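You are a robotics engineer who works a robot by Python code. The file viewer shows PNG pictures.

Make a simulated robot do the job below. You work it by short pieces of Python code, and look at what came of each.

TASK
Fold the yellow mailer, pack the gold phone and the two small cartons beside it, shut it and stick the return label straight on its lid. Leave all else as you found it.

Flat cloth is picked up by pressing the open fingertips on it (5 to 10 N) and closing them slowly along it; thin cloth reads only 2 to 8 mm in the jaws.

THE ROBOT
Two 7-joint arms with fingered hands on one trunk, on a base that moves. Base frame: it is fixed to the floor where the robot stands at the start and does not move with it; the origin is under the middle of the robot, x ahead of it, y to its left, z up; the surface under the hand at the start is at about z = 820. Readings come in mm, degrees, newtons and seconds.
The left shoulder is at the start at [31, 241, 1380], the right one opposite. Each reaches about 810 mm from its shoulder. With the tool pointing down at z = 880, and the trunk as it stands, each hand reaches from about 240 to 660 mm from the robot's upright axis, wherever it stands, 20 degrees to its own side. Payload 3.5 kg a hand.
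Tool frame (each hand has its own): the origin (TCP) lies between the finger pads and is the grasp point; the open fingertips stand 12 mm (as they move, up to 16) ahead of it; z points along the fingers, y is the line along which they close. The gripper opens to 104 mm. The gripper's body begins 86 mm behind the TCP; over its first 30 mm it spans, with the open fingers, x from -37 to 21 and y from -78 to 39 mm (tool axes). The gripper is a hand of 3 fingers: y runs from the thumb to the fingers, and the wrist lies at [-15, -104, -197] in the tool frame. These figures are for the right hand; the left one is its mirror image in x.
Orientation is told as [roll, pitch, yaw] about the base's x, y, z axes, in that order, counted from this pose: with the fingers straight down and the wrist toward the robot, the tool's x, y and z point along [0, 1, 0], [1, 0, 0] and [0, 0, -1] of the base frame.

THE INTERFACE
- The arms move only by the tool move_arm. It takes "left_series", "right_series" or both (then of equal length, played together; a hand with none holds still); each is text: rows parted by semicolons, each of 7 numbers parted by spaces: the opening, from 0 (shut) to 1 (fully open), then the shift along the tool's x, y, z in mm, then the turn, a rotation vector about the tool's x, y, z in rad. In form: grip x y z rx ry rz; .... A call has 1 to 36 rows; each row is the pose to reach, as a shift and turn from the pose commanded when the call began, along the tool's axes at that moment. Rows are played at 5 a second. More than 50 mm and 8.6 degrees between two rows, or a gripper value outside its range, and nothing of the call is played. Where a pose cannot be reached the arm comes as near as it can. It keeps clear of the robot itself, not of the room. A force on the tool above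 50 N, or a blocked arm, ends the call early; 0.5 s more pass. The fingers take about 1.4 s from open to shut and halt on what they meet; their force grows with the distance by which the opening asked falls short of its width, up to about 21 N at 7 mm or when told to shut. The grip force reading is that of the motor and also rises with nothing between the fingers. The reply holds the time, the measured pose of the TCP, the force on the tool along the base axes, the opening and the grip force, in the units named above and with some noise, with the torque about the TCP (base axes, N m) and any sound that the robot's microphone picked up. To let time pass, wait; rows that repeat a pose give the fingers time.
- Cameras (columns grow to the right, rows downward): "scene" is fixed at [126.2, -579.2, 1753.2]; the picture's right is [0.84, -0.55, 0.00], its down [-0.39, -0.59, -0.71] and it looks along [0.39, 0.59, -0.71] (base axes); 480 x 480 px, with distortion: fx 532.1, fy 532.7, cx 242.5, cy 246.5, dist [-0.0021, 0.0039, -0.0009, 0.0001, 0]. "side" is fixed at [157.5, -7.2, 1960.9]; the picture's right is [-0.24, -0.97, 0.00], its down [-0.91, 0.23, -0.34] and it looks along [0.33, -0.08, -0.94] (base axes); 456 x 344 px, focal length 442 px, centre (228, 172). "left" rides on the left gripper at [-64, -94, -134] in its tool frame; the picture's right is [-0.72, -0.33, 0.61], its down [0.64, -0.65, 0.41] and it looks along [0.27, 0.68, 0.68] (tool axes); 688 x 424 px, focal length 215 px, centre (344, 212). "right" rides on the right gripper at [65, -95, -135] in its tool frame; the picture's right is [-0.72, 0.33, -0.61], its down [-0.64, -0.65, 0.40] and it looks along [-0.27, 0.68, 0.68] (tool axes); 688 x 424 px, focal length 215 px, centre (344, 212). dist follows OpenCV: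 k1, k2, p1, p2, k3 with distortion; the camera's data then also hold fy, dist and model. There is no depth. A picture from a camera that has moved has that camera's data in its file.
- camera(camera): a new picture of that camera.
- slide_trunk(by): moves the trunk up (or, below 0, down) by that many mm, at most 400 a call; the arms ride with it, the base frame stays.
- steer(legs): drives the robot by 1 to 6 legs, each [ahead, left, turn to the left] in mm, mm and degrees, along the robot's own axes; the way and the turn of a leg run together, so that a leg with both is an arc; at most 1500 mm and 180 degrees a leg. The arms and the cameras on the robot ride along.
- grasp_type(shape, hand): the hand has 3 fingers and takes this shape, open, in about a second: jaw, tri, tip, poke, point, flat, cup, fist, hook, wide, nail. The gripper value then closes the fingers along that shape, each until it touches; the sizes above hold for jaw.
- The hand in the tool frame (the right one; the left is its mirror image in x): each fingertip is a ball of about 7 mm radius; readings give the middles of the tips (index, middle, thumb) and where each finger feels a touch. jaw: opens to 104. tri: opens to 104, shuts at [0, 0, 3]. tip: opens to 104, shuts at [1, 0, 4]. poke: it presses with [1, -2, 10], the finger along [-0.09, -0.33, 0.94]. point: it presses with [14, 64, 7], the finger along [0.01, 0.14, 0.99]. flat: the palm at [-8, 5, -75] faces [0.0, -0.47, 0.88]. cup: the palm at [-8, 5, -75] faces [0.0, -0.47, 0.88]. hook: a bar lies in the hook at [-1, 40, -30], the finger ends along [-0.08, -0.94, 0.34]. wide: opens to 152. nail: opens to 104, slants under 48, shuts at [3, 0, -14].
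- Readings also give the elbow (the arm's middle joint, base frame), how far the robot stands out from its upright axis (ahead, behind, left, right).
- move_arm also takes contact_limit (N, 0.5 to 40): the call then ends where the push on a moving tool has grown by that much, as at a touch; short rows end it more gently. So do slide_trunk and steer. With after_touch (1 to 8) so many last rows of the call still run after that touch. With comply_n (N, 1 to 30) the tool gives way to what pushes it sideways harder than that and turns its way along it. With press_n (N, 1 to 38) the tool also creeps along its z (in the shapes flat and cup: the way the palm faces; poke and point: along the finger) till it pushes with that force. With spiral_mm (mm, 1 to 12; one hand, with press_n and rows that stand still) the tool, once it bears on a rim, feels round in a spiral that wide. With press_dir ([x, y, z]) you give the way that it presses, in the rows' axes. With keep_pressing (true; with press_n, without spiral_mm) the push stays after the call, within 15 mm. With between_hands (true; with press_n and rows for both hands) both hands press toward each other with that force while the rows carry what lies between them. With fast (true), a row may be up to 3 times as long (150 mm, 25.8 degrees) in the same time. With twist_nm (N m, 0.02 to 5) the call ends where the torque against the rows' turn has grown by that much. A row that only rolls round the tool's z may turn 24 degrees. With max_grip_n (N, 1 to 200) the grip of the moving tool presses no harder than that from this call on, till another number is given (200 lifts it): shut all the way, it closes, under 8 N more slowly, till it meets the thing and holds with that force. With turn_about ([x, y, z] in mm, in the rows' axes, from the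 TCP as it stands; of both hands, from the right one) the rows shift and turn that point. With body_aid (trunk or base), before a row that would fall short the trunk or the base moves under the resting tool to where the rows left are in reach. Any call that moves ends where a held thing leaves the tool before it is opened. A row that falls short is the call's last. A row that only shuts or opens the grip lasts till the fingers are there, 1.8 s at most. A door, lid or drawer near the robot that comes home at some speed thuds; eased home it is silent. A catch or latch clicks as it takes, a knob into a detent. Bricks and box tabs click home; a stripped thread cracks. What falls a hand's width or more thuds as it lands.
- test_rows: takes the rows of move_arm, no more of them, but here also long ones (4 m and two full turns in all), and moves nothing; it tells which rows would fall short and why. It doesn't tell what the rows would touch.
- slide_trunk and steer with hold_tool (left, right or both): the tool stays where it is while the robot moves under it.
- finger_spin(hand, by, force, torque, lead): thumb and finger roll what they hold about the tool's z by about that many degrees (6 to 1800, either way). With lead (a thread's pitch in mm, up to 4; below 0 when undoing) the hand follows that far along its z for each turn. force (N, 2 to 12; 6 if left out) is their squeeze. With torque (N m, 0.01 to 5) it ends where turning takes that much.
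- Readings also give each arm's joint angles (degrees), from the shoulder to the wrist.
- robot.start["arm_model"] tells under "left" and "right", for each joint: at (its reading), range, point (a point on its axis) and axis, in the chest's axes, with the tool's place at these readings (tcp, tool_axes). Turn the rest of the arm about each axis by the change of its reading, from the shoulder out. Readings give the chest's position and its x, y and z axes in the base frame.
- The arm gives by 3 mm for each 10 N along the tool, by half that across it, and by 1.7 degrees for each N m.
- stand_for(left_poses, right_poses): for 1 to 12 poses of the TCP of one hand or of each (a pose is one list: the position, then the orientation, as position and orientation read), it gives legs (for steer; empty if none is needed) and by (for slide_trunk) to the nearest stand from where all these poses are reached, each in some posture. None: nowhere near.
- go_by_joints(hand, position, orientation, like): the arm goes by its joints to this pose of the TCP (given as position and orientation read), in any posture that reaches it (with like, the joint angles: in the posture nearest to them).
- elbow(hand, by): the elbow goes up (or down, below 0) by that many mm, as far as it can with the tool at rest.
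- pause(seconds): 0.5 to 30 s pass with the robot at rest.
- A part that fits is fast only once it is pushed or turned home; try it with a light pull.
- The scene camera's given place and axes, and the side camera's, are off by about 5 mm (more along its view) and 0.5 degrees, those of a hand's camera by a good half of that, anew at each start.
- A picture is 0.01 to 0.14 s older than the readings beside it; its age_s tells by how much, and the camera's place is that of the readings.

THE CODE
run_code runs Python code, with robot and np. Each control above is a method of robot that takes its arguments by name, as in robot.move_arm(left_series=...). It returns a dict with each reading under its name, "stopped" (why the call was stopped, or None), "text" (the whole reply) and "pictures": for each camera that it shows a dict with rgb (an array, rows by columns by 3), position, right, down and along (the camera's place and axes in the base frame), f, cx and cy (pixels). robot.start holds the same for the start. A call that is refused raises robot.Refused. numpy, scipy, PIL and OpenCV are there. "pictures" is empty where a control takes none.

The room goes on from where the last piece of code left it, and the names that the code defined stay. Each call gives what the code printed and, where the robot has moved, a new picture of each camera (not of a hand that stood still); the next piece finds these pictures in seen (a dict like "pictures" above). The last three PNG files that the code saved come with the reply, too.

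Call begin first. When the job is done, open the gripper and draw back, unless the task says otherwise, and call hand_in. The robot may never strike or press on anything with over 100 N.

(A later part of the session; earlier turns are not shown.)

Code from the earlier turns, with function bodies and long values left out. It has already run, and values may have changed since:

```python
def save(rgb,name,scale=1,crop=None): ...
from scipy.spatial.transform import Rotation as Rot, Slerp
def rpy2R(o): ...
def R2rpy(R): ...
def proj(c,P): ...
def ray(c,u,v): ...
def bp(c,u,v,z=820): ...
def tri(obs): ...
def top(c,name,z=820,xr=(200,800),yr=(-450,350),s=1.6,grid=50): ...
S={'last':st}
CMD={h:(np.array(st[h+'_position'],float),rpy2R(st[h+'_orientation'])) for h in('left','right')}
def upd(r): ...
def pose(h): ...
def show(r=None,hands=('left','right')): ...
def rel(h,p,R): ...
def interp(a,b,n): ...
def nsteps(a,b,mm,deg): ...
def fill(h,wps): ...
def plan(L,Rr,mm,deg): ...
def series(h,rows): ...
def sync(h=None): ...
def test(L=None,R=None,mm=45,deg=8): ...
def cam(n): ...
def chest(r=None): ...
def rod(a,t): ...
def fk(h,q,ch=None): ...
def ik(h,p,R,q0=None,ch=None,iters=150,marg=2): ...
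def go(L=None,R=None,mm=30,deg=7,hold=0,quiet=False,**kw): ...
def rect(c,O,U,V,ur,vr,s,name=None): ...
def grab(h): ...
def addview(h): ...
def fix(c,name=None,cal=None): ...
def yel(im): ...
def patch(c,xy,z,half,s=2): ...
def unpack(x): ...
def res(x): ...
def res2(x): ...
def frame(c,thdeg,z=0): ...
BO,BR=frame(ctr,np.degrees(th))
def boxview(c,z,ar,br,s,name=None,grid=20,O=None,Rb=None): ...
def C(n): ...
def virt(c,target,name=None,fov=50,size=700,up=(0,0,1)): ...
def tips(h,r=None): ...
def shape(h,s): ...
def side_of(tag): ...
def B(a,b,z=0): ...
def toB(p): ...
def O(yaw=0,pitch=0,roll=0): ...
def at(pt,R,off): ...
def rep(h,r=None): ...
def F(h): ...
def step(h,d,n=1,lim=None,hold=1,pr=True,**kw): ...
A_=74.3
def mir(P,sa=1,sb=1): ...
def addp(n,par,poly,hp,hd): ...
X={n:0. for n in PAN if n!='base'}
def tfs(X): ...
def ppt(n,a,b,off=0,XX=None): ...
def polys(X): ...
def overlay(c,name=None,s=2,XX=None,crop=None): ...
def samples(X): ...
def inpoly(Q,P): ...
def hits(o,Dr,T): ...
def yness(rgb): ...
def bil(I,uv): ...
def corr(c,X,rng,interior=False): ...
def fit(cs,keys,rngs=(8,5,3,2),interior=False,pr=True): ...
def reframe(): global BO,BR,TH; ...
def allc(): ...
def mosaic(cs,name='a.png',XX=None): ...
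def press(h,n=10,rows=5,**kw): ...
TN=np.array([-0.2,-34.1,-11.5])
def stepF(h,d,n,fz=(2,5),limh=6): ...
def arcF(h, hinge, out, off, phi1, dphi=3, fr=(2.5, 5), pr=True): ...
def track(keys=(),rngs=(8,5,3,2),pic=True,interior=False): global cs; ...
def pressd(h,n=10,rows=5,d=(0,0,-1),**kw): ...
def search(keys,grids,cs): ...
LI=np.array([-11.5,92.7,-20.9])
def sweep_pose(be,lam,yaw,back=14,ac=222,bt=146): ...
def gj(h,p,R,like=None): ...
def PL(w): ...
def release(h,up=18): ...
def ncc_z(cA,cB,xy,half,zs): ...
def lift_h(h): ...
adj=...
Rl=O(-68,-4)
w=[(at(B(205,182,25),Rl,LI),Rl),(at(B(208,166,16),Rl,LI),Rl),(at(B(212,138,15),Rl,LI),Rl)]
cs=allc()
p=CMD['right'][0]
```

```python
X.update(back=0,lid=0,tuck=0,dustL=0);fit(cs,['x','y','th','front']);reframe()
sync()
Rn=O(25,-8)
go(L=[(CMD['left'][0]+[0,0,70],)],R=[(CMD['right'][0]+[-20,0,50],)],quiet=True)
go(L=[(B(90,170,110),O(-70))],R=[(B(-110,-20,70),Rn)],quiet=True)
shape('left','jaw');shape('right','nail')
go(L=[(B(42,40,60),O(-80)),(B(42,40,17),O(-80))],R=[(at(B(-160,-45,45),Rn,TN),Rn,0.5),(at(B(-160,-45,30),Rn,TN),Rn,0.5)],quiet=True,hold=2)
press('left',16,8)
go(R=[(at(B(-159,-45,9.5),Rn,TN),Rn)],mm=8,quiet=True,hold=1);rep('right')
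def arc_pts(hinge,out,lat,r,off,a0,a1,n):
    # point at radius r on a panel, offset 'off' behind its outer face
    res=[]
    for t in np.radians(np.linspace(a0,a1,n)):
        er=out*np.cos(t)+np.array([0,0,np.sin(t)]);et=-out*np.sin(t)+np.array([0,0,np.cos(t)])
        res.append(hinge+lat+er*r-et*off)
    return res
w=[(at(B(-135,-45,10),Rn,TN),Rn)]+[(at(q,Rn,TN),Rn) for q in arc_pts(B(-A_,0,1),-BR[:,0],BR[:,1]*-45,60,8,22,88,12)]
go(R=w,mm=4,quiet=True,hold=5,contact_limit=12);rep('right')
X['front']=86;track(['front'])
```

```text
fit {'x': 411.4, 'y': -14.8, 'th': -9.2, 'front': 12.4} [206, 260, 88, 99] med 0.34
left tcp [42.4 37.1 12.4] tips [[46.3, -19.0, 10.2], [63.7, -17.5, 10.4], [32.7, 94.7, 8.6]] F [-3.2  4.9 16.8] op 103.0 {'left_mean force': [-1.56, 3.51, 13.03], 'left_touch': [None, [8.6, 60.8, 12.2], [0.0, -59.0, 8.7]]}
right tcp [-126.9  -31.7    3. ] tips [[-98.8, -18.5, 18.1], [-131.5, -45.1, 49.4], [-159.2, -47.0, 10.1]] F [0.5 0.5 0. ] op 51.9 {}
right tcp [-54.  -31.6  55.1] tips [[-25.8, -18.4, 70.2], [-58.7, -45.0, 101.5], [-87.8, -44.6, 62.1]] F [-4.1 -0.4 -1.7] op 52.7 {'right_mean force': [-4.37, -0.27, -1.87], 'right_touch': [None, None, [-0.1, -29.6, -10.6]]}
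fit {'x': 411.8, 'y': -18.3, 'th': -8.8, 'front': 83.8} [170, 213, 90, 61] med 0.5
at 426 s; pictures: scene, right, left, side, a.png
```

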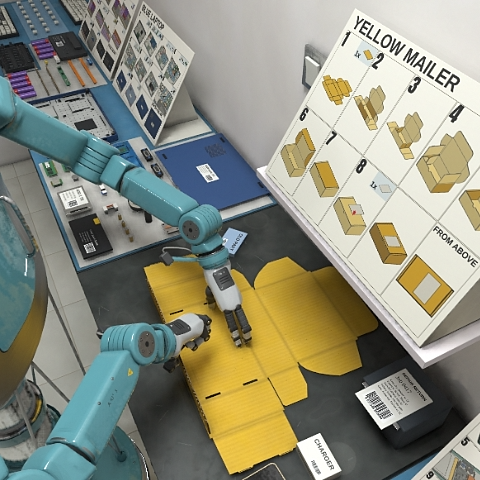

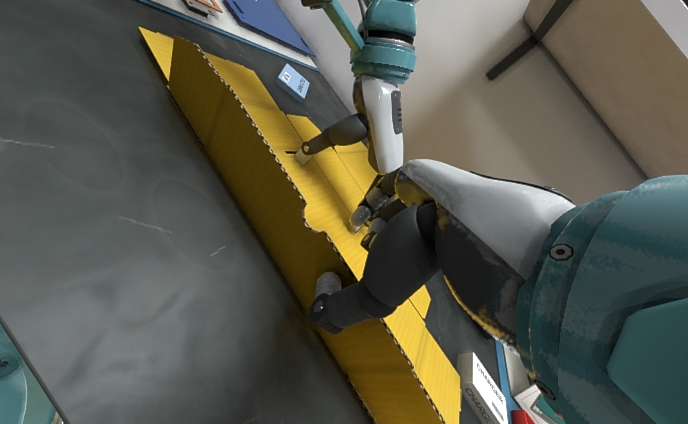

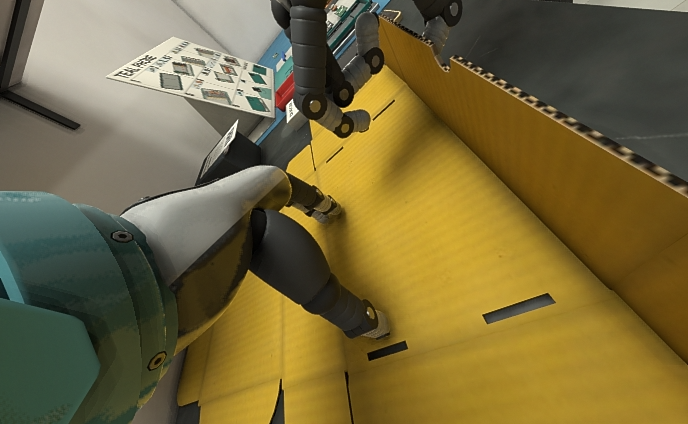

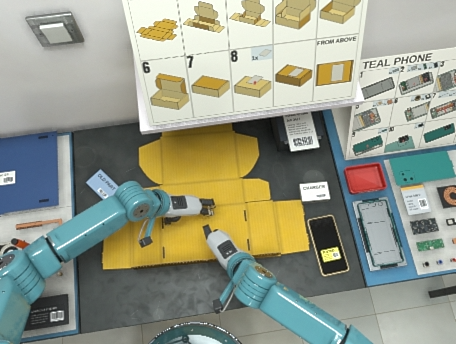

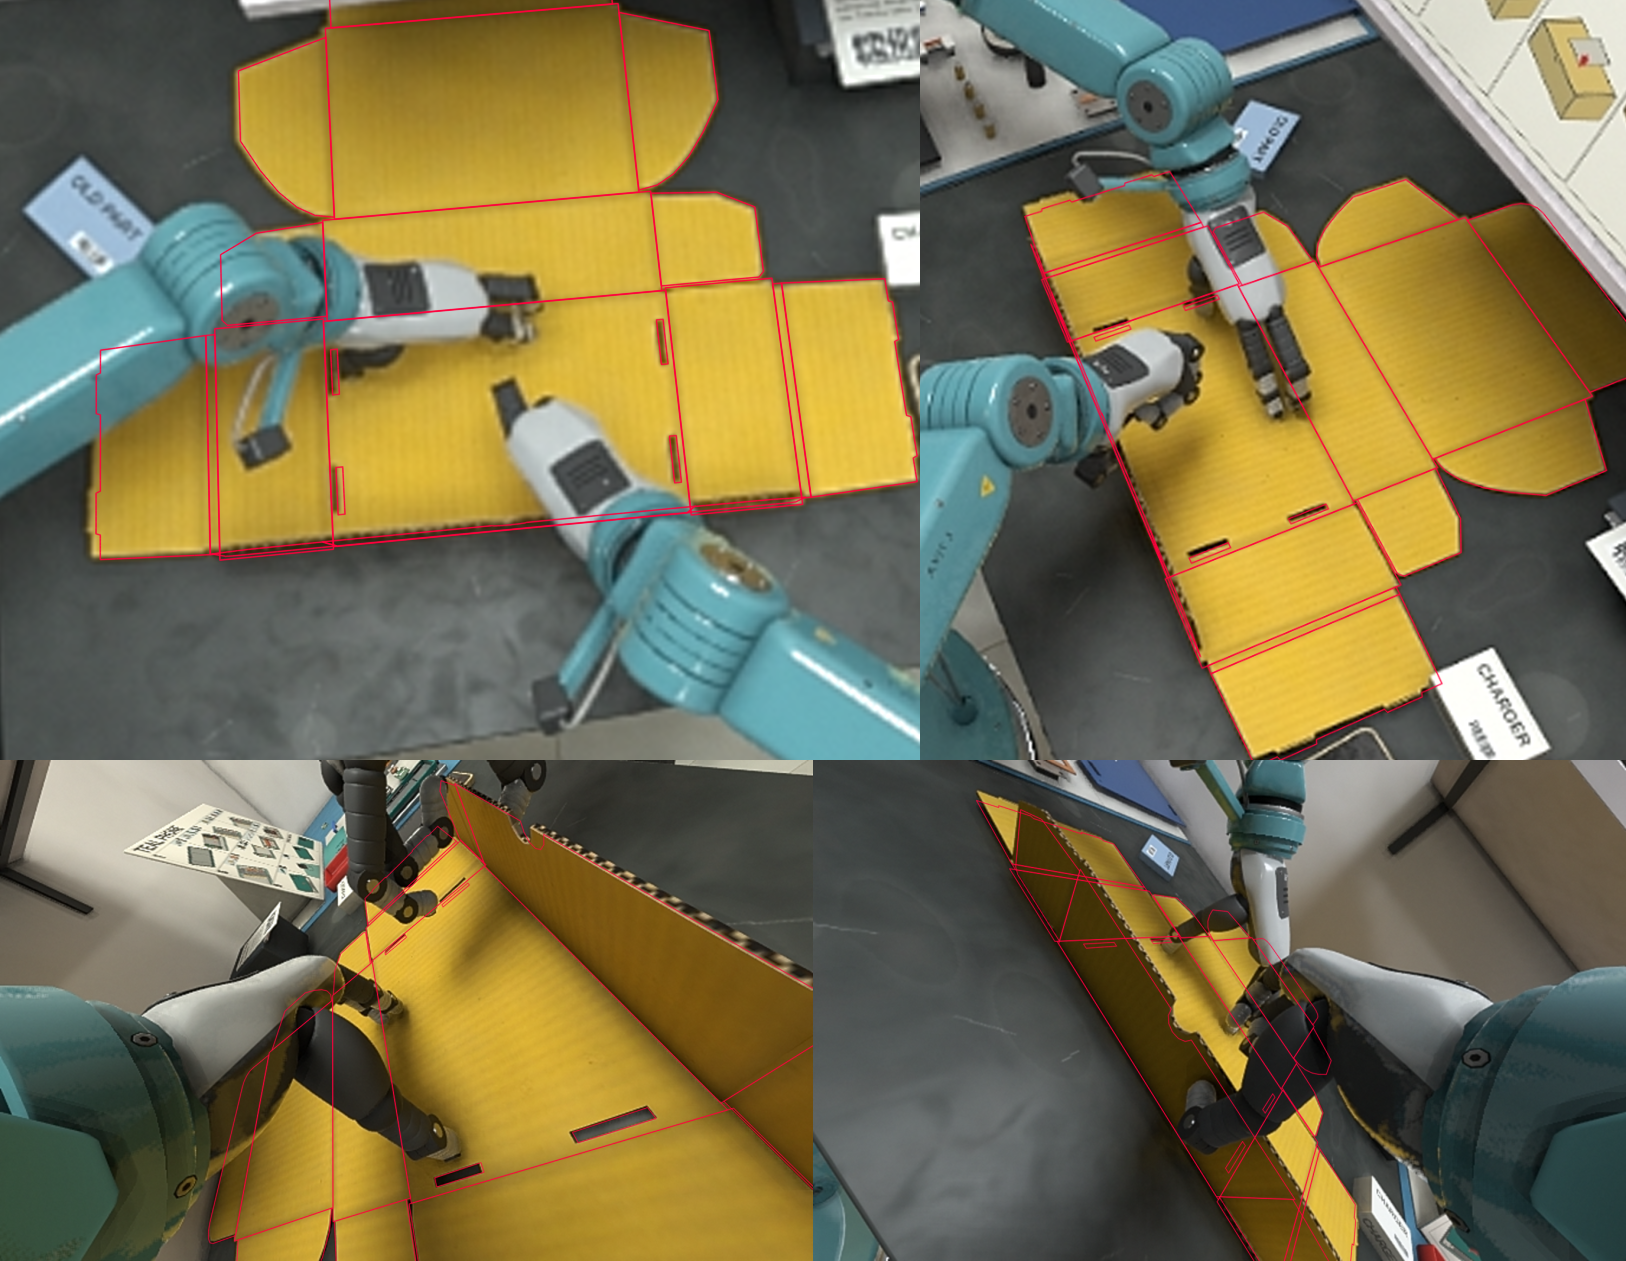

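```python
r=upd(robot.pause(seconds=5));print(r['right_contact_force'],r.get('right_mean force'))
p=CMD['right'][0]
go(R=[(p+BR@[-20,0,0],),(p+BR@[-36,0,-4],),(p+BR@[-50,0,0],),(p+BR@[-50,0,45],)],mm=6,quiet=True,hold=1)
X['front']=58;track(['front'],(12,8,5,3,2))
```

```text
[-2.7, -0.3, -0.9] [-2.8, 0.11, -1.61]
fit {'x': 410.9, 'y': -18.7, 'th': -8.7, 'front': 64.3} [186, 250, 132, 94] med 0.52
at 440 s; pictures: scene, right, side, a.png
```

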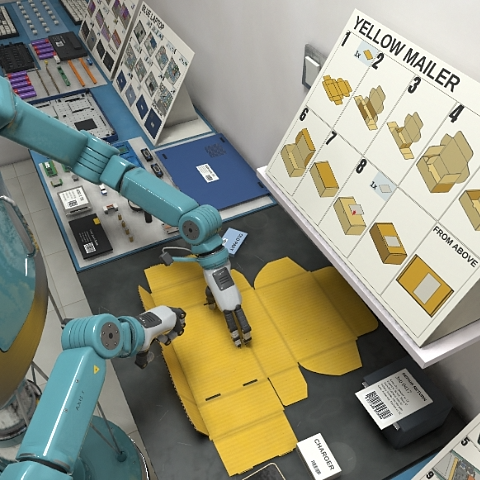

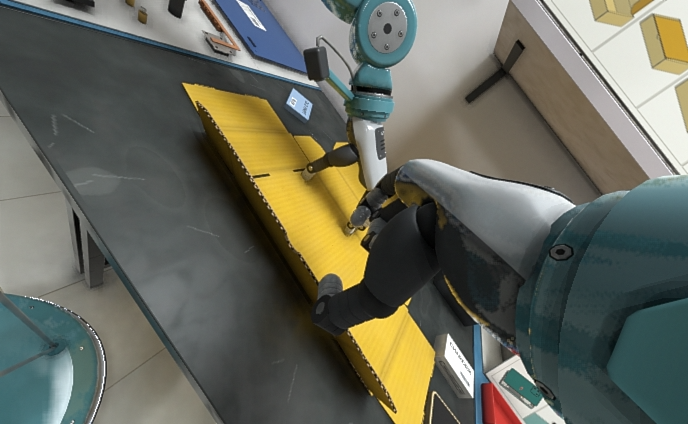

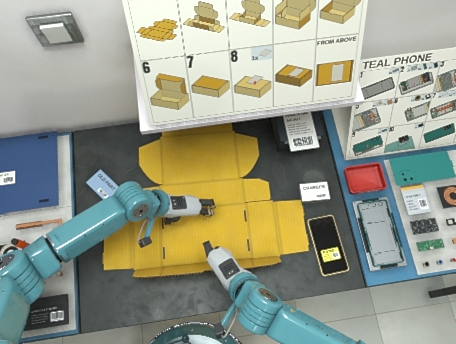

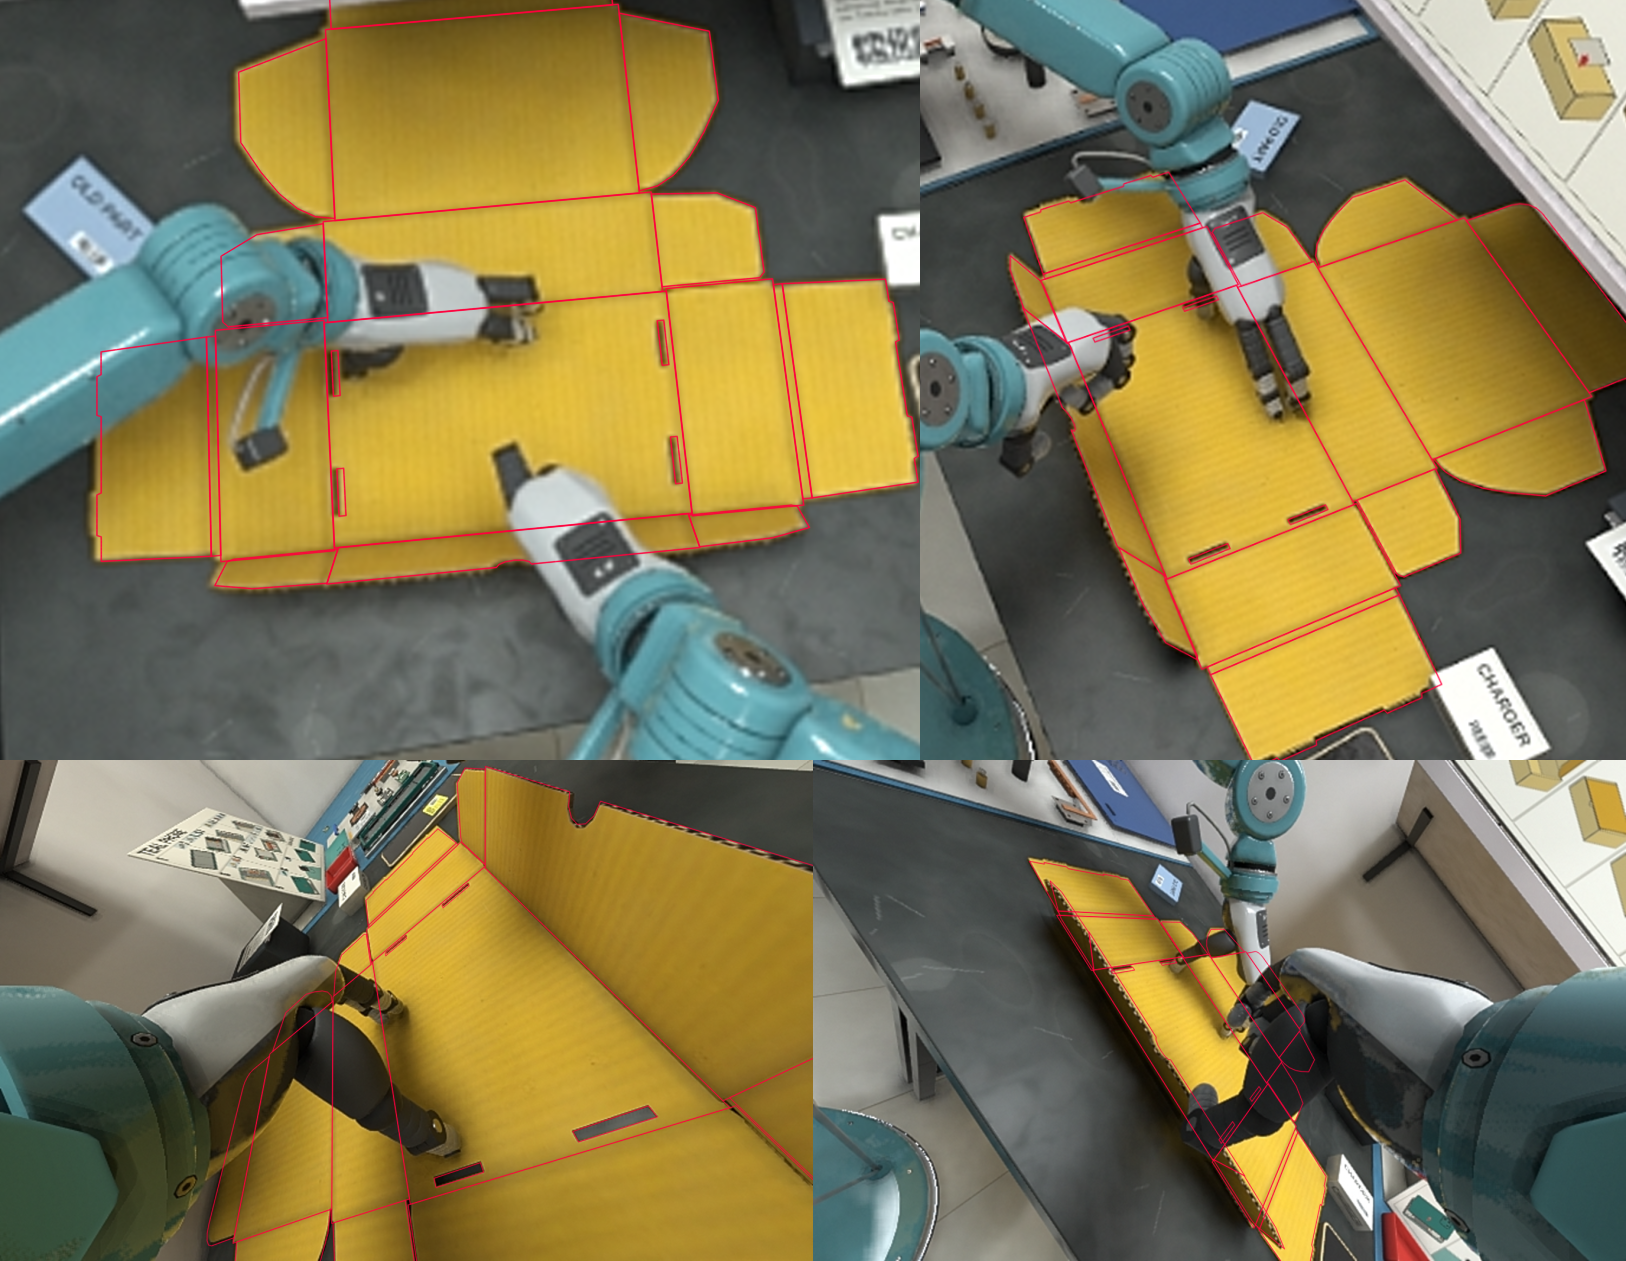

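```python
reframe()
go(R=[(B(-100,0,125),O(5,-12))],quiet=True)
shape('right','jaw')
g=ppt('front',-A_-48,0);Rg=O(0,-14);JT=np.array([0,0,3.])
test(R=[(at(g,Rg,JT),Rg)])
go(R=[(at(g+Rg@[0,0,-45],Rg,JT),Rg,0.4),(at(g,Rg,JT),Rg,0.4)],mm=12,quiet=True,hold=1)
go(R=[(None,None,0.0)],quiet=True,hold=3,max_grip_n=14);rep('right');show()
release('left',30)
track(['front'])
```

```text
!! right off by 3.2 mm 0.6 deg [-2.2 -1.8  1.4]
every row is in reach
right fingertips at the last pose, as now bent (base frame): [[375.0, -8.0, 880.0], [372.0, -25.0, 879.0], [259.0, 3.0, 852.0]]
right tcp [-95.7  -1.2  48.1] tips [[-91.8, 2.9, 45.4], [-91.8, -13.0, 45.6], [-104.4, -1.6, 42.2]] F [ 1.   1.  -0.6] op 0.0 {'right_mean force': [0.41, 0.11, 0.03], 'right_touch': [[4.3, -1.3, 5.3], [-12.3, -1.2, 4.8], [0.3, -5.2, 2.6]]}
t 450.6 stopped None
  left [461.2, 13.2, 832.4] [0.4, -1.4, -89.1] F [-1.0, 0.5, 14.2] op 91.4 gf 0.0
  right [316.2, -5.3, 868.6] [0.1, -14.2, -8.5] F [1.1, 0.8, -0.6] op 0.0 gf 14.0
fit {'x': 410.5, 'y': -17.5, 'th': -8.6, 'front': 63.7} [182, 276, 96, 116] med 0.34
at 455 s; pictures: scene, right, left, side, a.png
```

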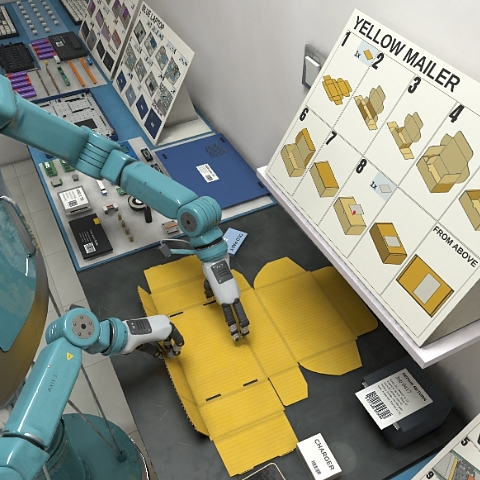

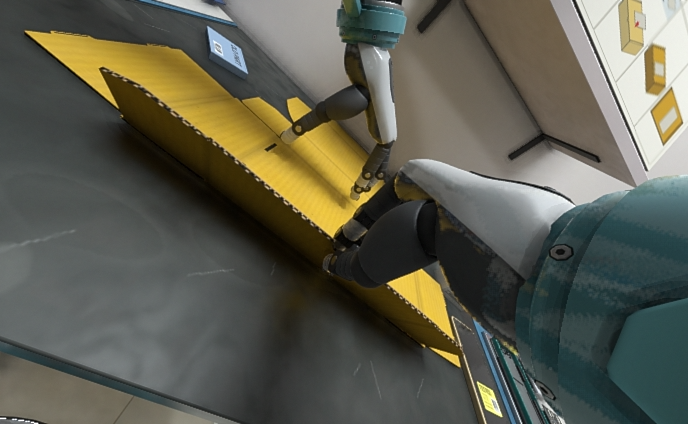

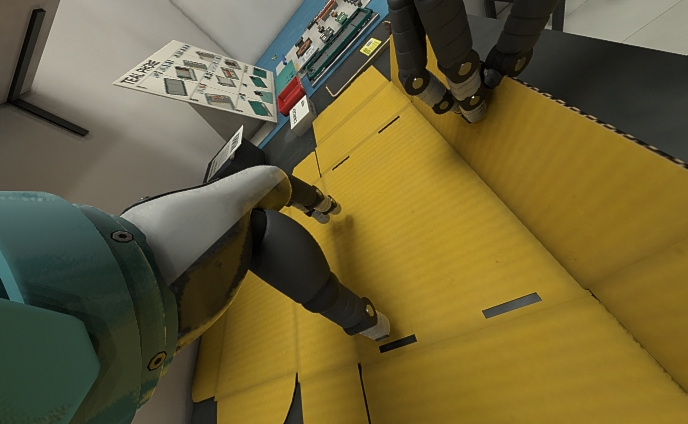

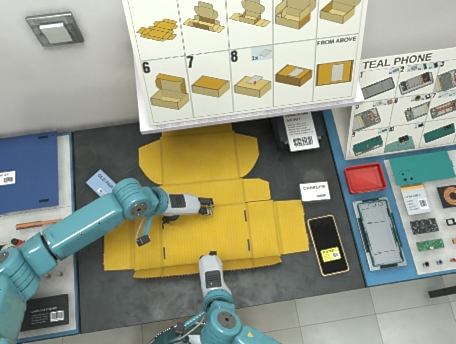

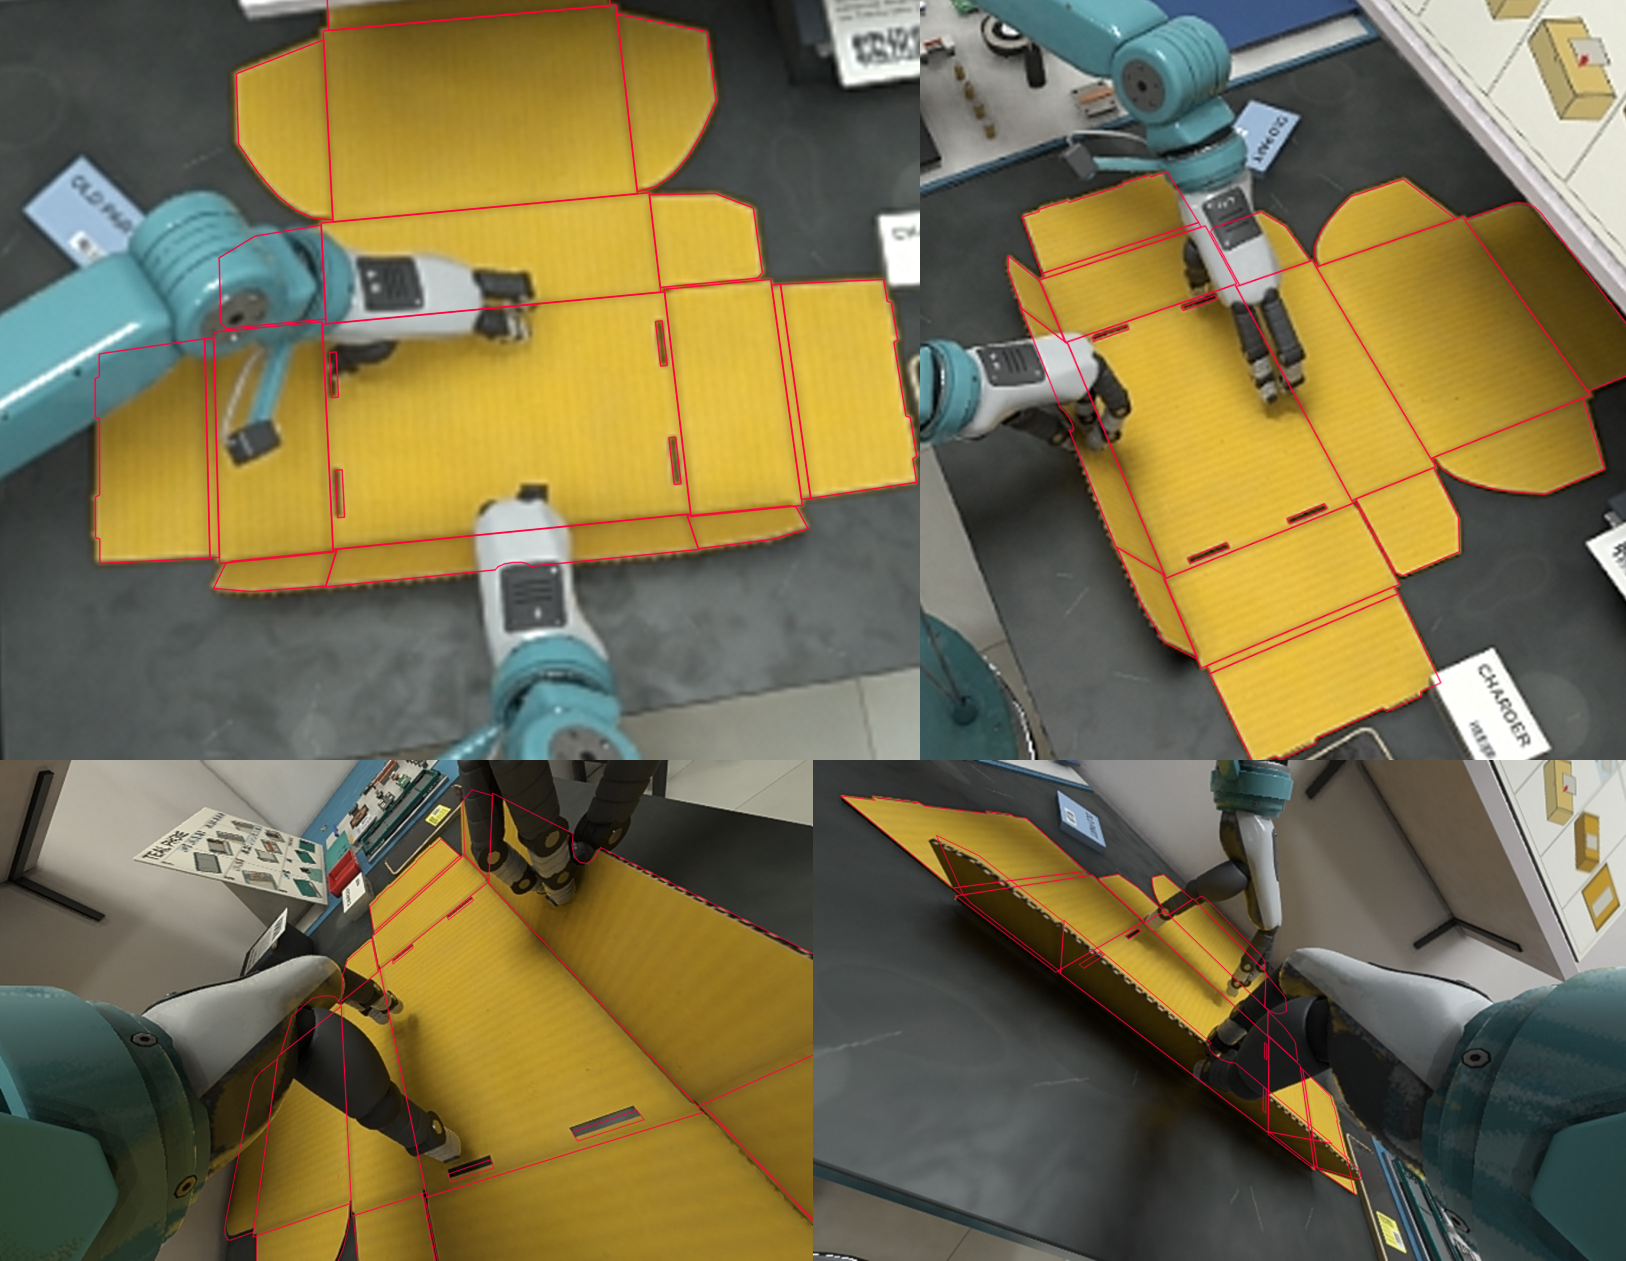

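```python
reframe()
def carry(h,dx,dy,dth,dz=0):
    Rz=Rot.from_euler('z',dth,degrees=True).as_matrix();c=np.array([X['x'],X['y'],0]);p,R=CMD[h]
    return (c+[dx,dy,dz]+Rz@(p-c),Rz@R)
dx,dy,dth=385-X['x'],8-X['y'],-4-X['th']
w1=carry('right',-8,12,0,1);w2=carry('right',dx,dy,dth,1)
go(L=[(CMD['left'][0]+[0,20,30],)],quiet=True)
go(R=[w1,w2],mm=4,deg=1,quiet=True,hold=2);rep('right')
X.update(x=385,y=8,th=-4);track(['front'],(15,12,8,5,3,2))
```

```text
right tcp [-123.8   11.1   48.6] tips [[-119.8, 17.7, 45.6], [-119.6, 0.3, 45.8], [-132.9, 9.4, 43.3]] F [ 0.6 -1.1  2.6] op 0.0 {'right_mean force': [-0.17, -0.48, 1.47], 'right_touch': [[5.9, -0.8, 5.2], [-11.3, -1.2, 5.3], [-0.7, -5.4, 2.0]]}
fit {'x': 385.2, 'y': 2.1, 'th': -8.0, 'front': 64.8} [205, 293, 170, 143] med 0.44
at 463 s; pictures: scene, right, left, side, a.png
```

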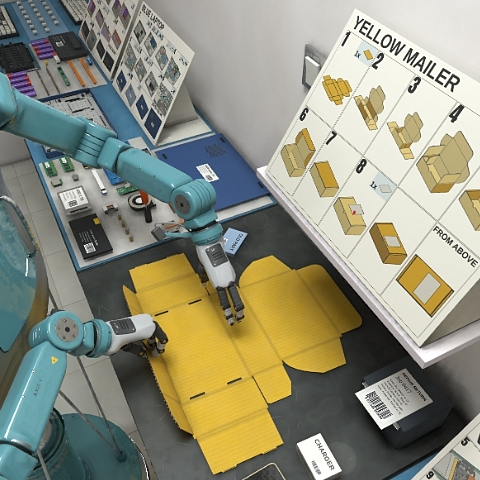

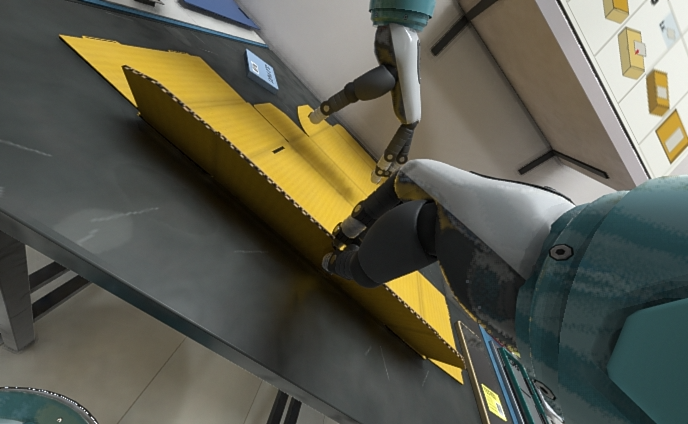

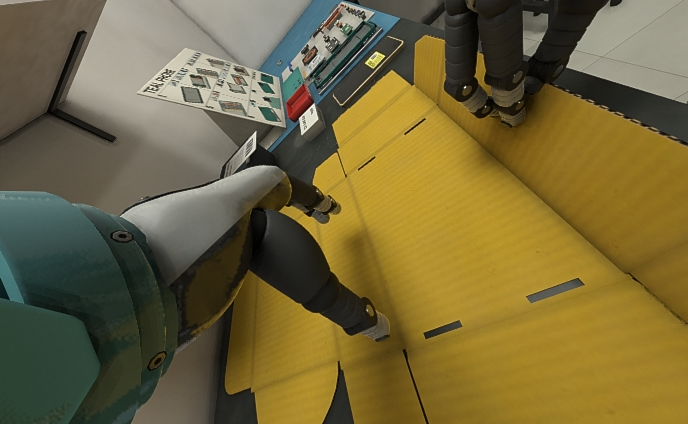

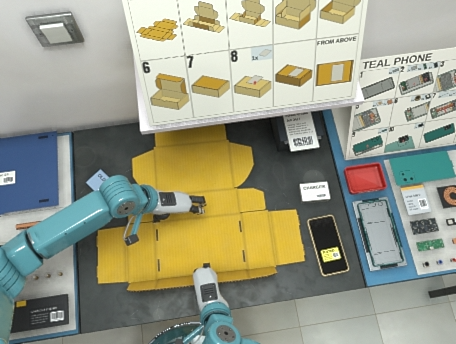

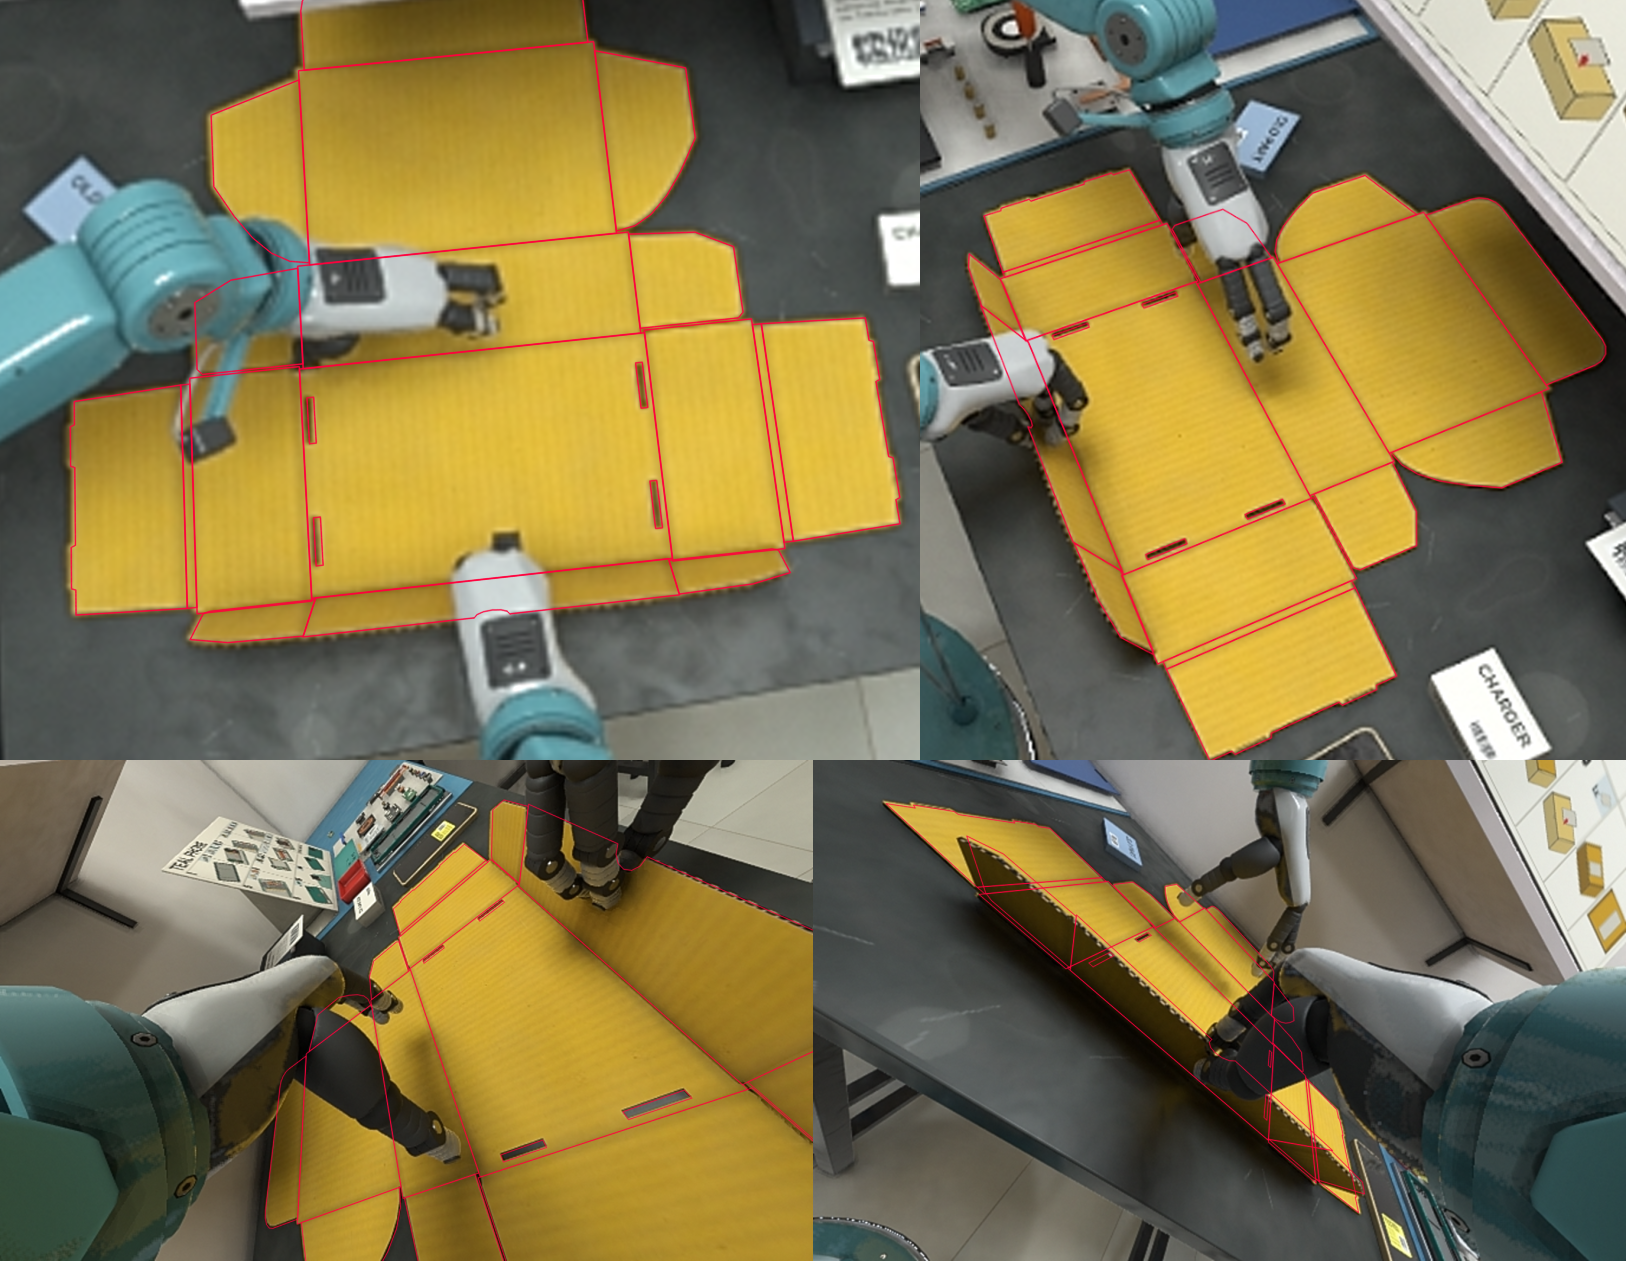

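```python
reframe()
Rh=O(-96)
go(L=[(B(105,30,50),Rh),(B(105,30,16),Rh)],quiet=True,hold=1);press('left',16,8)
track(['front'],pic=False);reframe()
p,R=CMD['right'];Rf_,tf_=tfs(X)['front'];loc=(p+R@JT-tf_)@Rf_;print(loc);phi0=X['front'];Rr0=R.copy()
def swing(t,phi,pitch):
    r=-loc[0]-A_;om=np.radians(t+phi);tt=np.radians(t)
    a=A_-2*A_*np.cos(tt)-r*np.cos(om)+loc[2]*np.sin(om);z=1+2*A_*np.sin(tt)+r*np.sin(om)+loc[2]*np.cos(om)
    Rr=rod(BR[:,1],np.radians(pitch))@Rr0
    return (at(B(a,loc[1],z),Rr,JT),Rr)
SW=lambda t: swing(t,phi0-10*t/62,30*t/62)
print(SW(0)[0]-p)
test(R=[SW(t) for t in(10,20,30,40,50,62)])
for t in(5,10,20,30):
    go(R=[SW(t)],mm=5,deg=2,quiet=True,hold=1);print(t,F('right'),F('left'))
track([],pic=False) if 0 else None
def tilt(t):
    tt=np.radians(t);c=B(A_-A_*np.cos(tt),0,0);X.update(x=c[0],y=c[1],z=A_*np.sin(tt),ry=t,back=t)
tilt(30);track(['z','ry','back','lid','front'])
```

```text
left tcp [106.1  29.2  13.8] tips [[94.0, -26.9, 12.1], [109.7, -30.7, 10.7], [112.4, 89.0, 10.6]] F [-3.6  5.6 16. ] op 96.5 {'left_mean force': [-1.77, 4.7, 14.15], 'left_touch': [None, [9.0, 62.8, 12.1], [0.0, -59.8, 7.9]]}
fit {'x': 384.4, 'y': 1.8, 'th': -8.0, 'front': 64.6} [197, 292, 137, 140] med 0.5
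[-122.9   -1.2    0.8]
[ 0. -0.  0.]
every row is in reach
right fingertips at the last pose, as now bent (base frame): [[414.0, -1.0, 995.0], [413.0, -15.0, 995.0], [402.0, -4.0, 1000.0]]
5 [ 1.   1.8 -0.1] [-0.8  2.7 15.7]
10 [ 1.2  0.4 -1.9] [-1.6  2.3 16.9]
20 [ 1.8  0.6 -2.5] [-0.   2.3 15.8]
30 [ 0.2  0.4 -1.8] [-0.5  1.9 15.6]
fit {'x': 394.2, 'y': -0.4, 'th': -7.9, 'z': 40.0, 'ry': 29.9, 'back': 29.1, 'lid': 0.7, 'front': 57.4} [235, 297, 112, 134] med 0.43
at 482 s; pictures: scene, right, left, side, a.png
```

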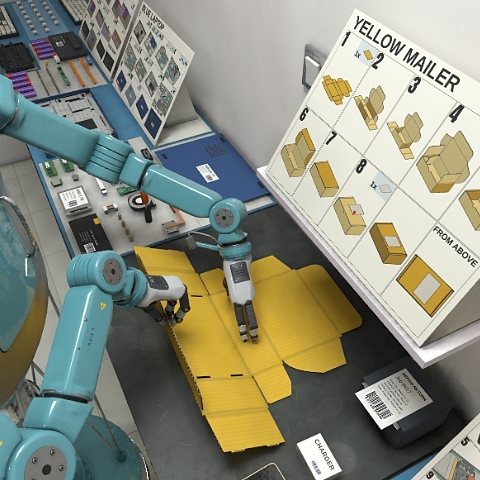

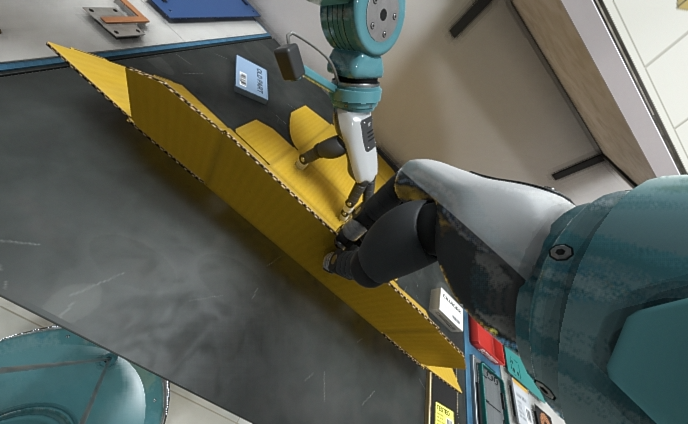

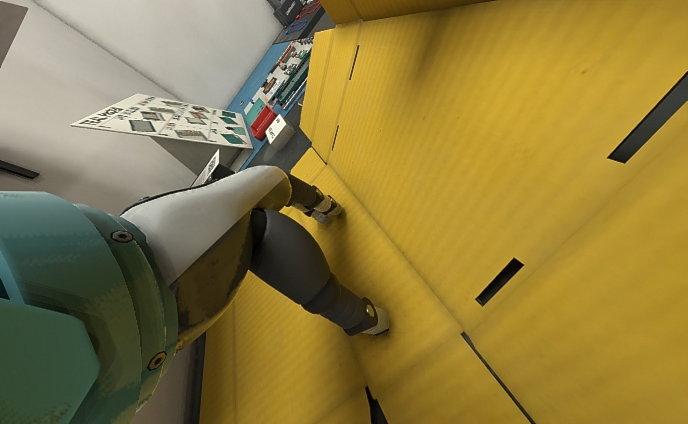

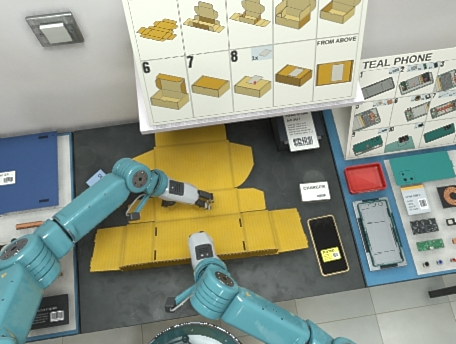

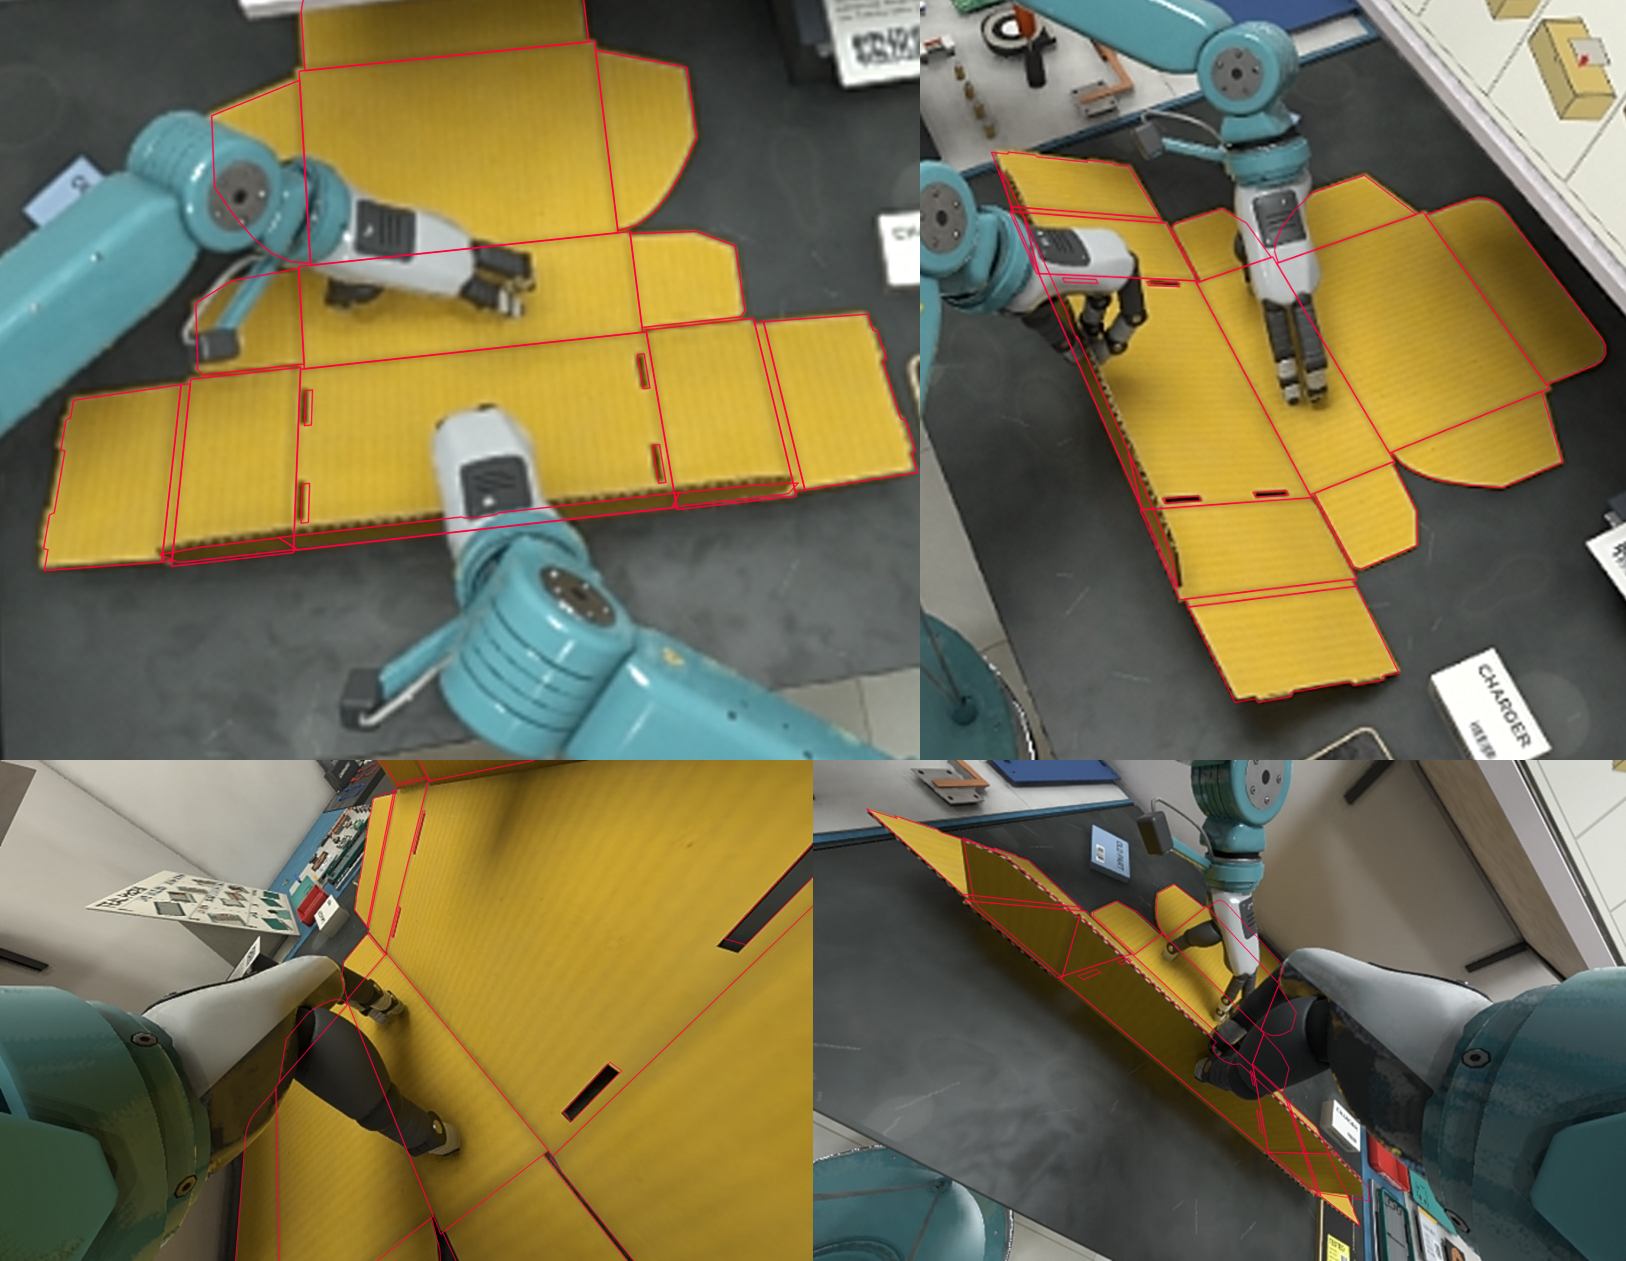

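```python
for t in(40,50,58,65):
    go(R=[SW(t)],mm=5,deg=2,quiet=True,hold=1);print(t,F('right'),F('left'))
r=upd(robot.pause(seconds=6));print(F('right'))
tilt(65);X['front']=52;track(['z','ry','back','lid','front'])
```

```text
40 [ 0.1  0.2 -2.7] [-0.7  0.9 15.7]
50 [-0.4  0.5 -3.3] [ 0.1  1.1 17. ]
58 [-0.4 -1.5 -3.1] [-0.3  2.7 16.3]
65 [-0.7 -0.3 -2.7] [ 0.1  1.  14.8]
[-0.7  0.  -3.1]
fit {'x': 427.0, 'y': -5.0, 'th': -7.8, 'z': 70.3, 'ry': 64.9, 'back': 62.6, 'lid': 2.2, 'front': 48.0} [196, 214, 83, 113] med 0.47
at 500 s; pictures: scene, right, side, a.png
```

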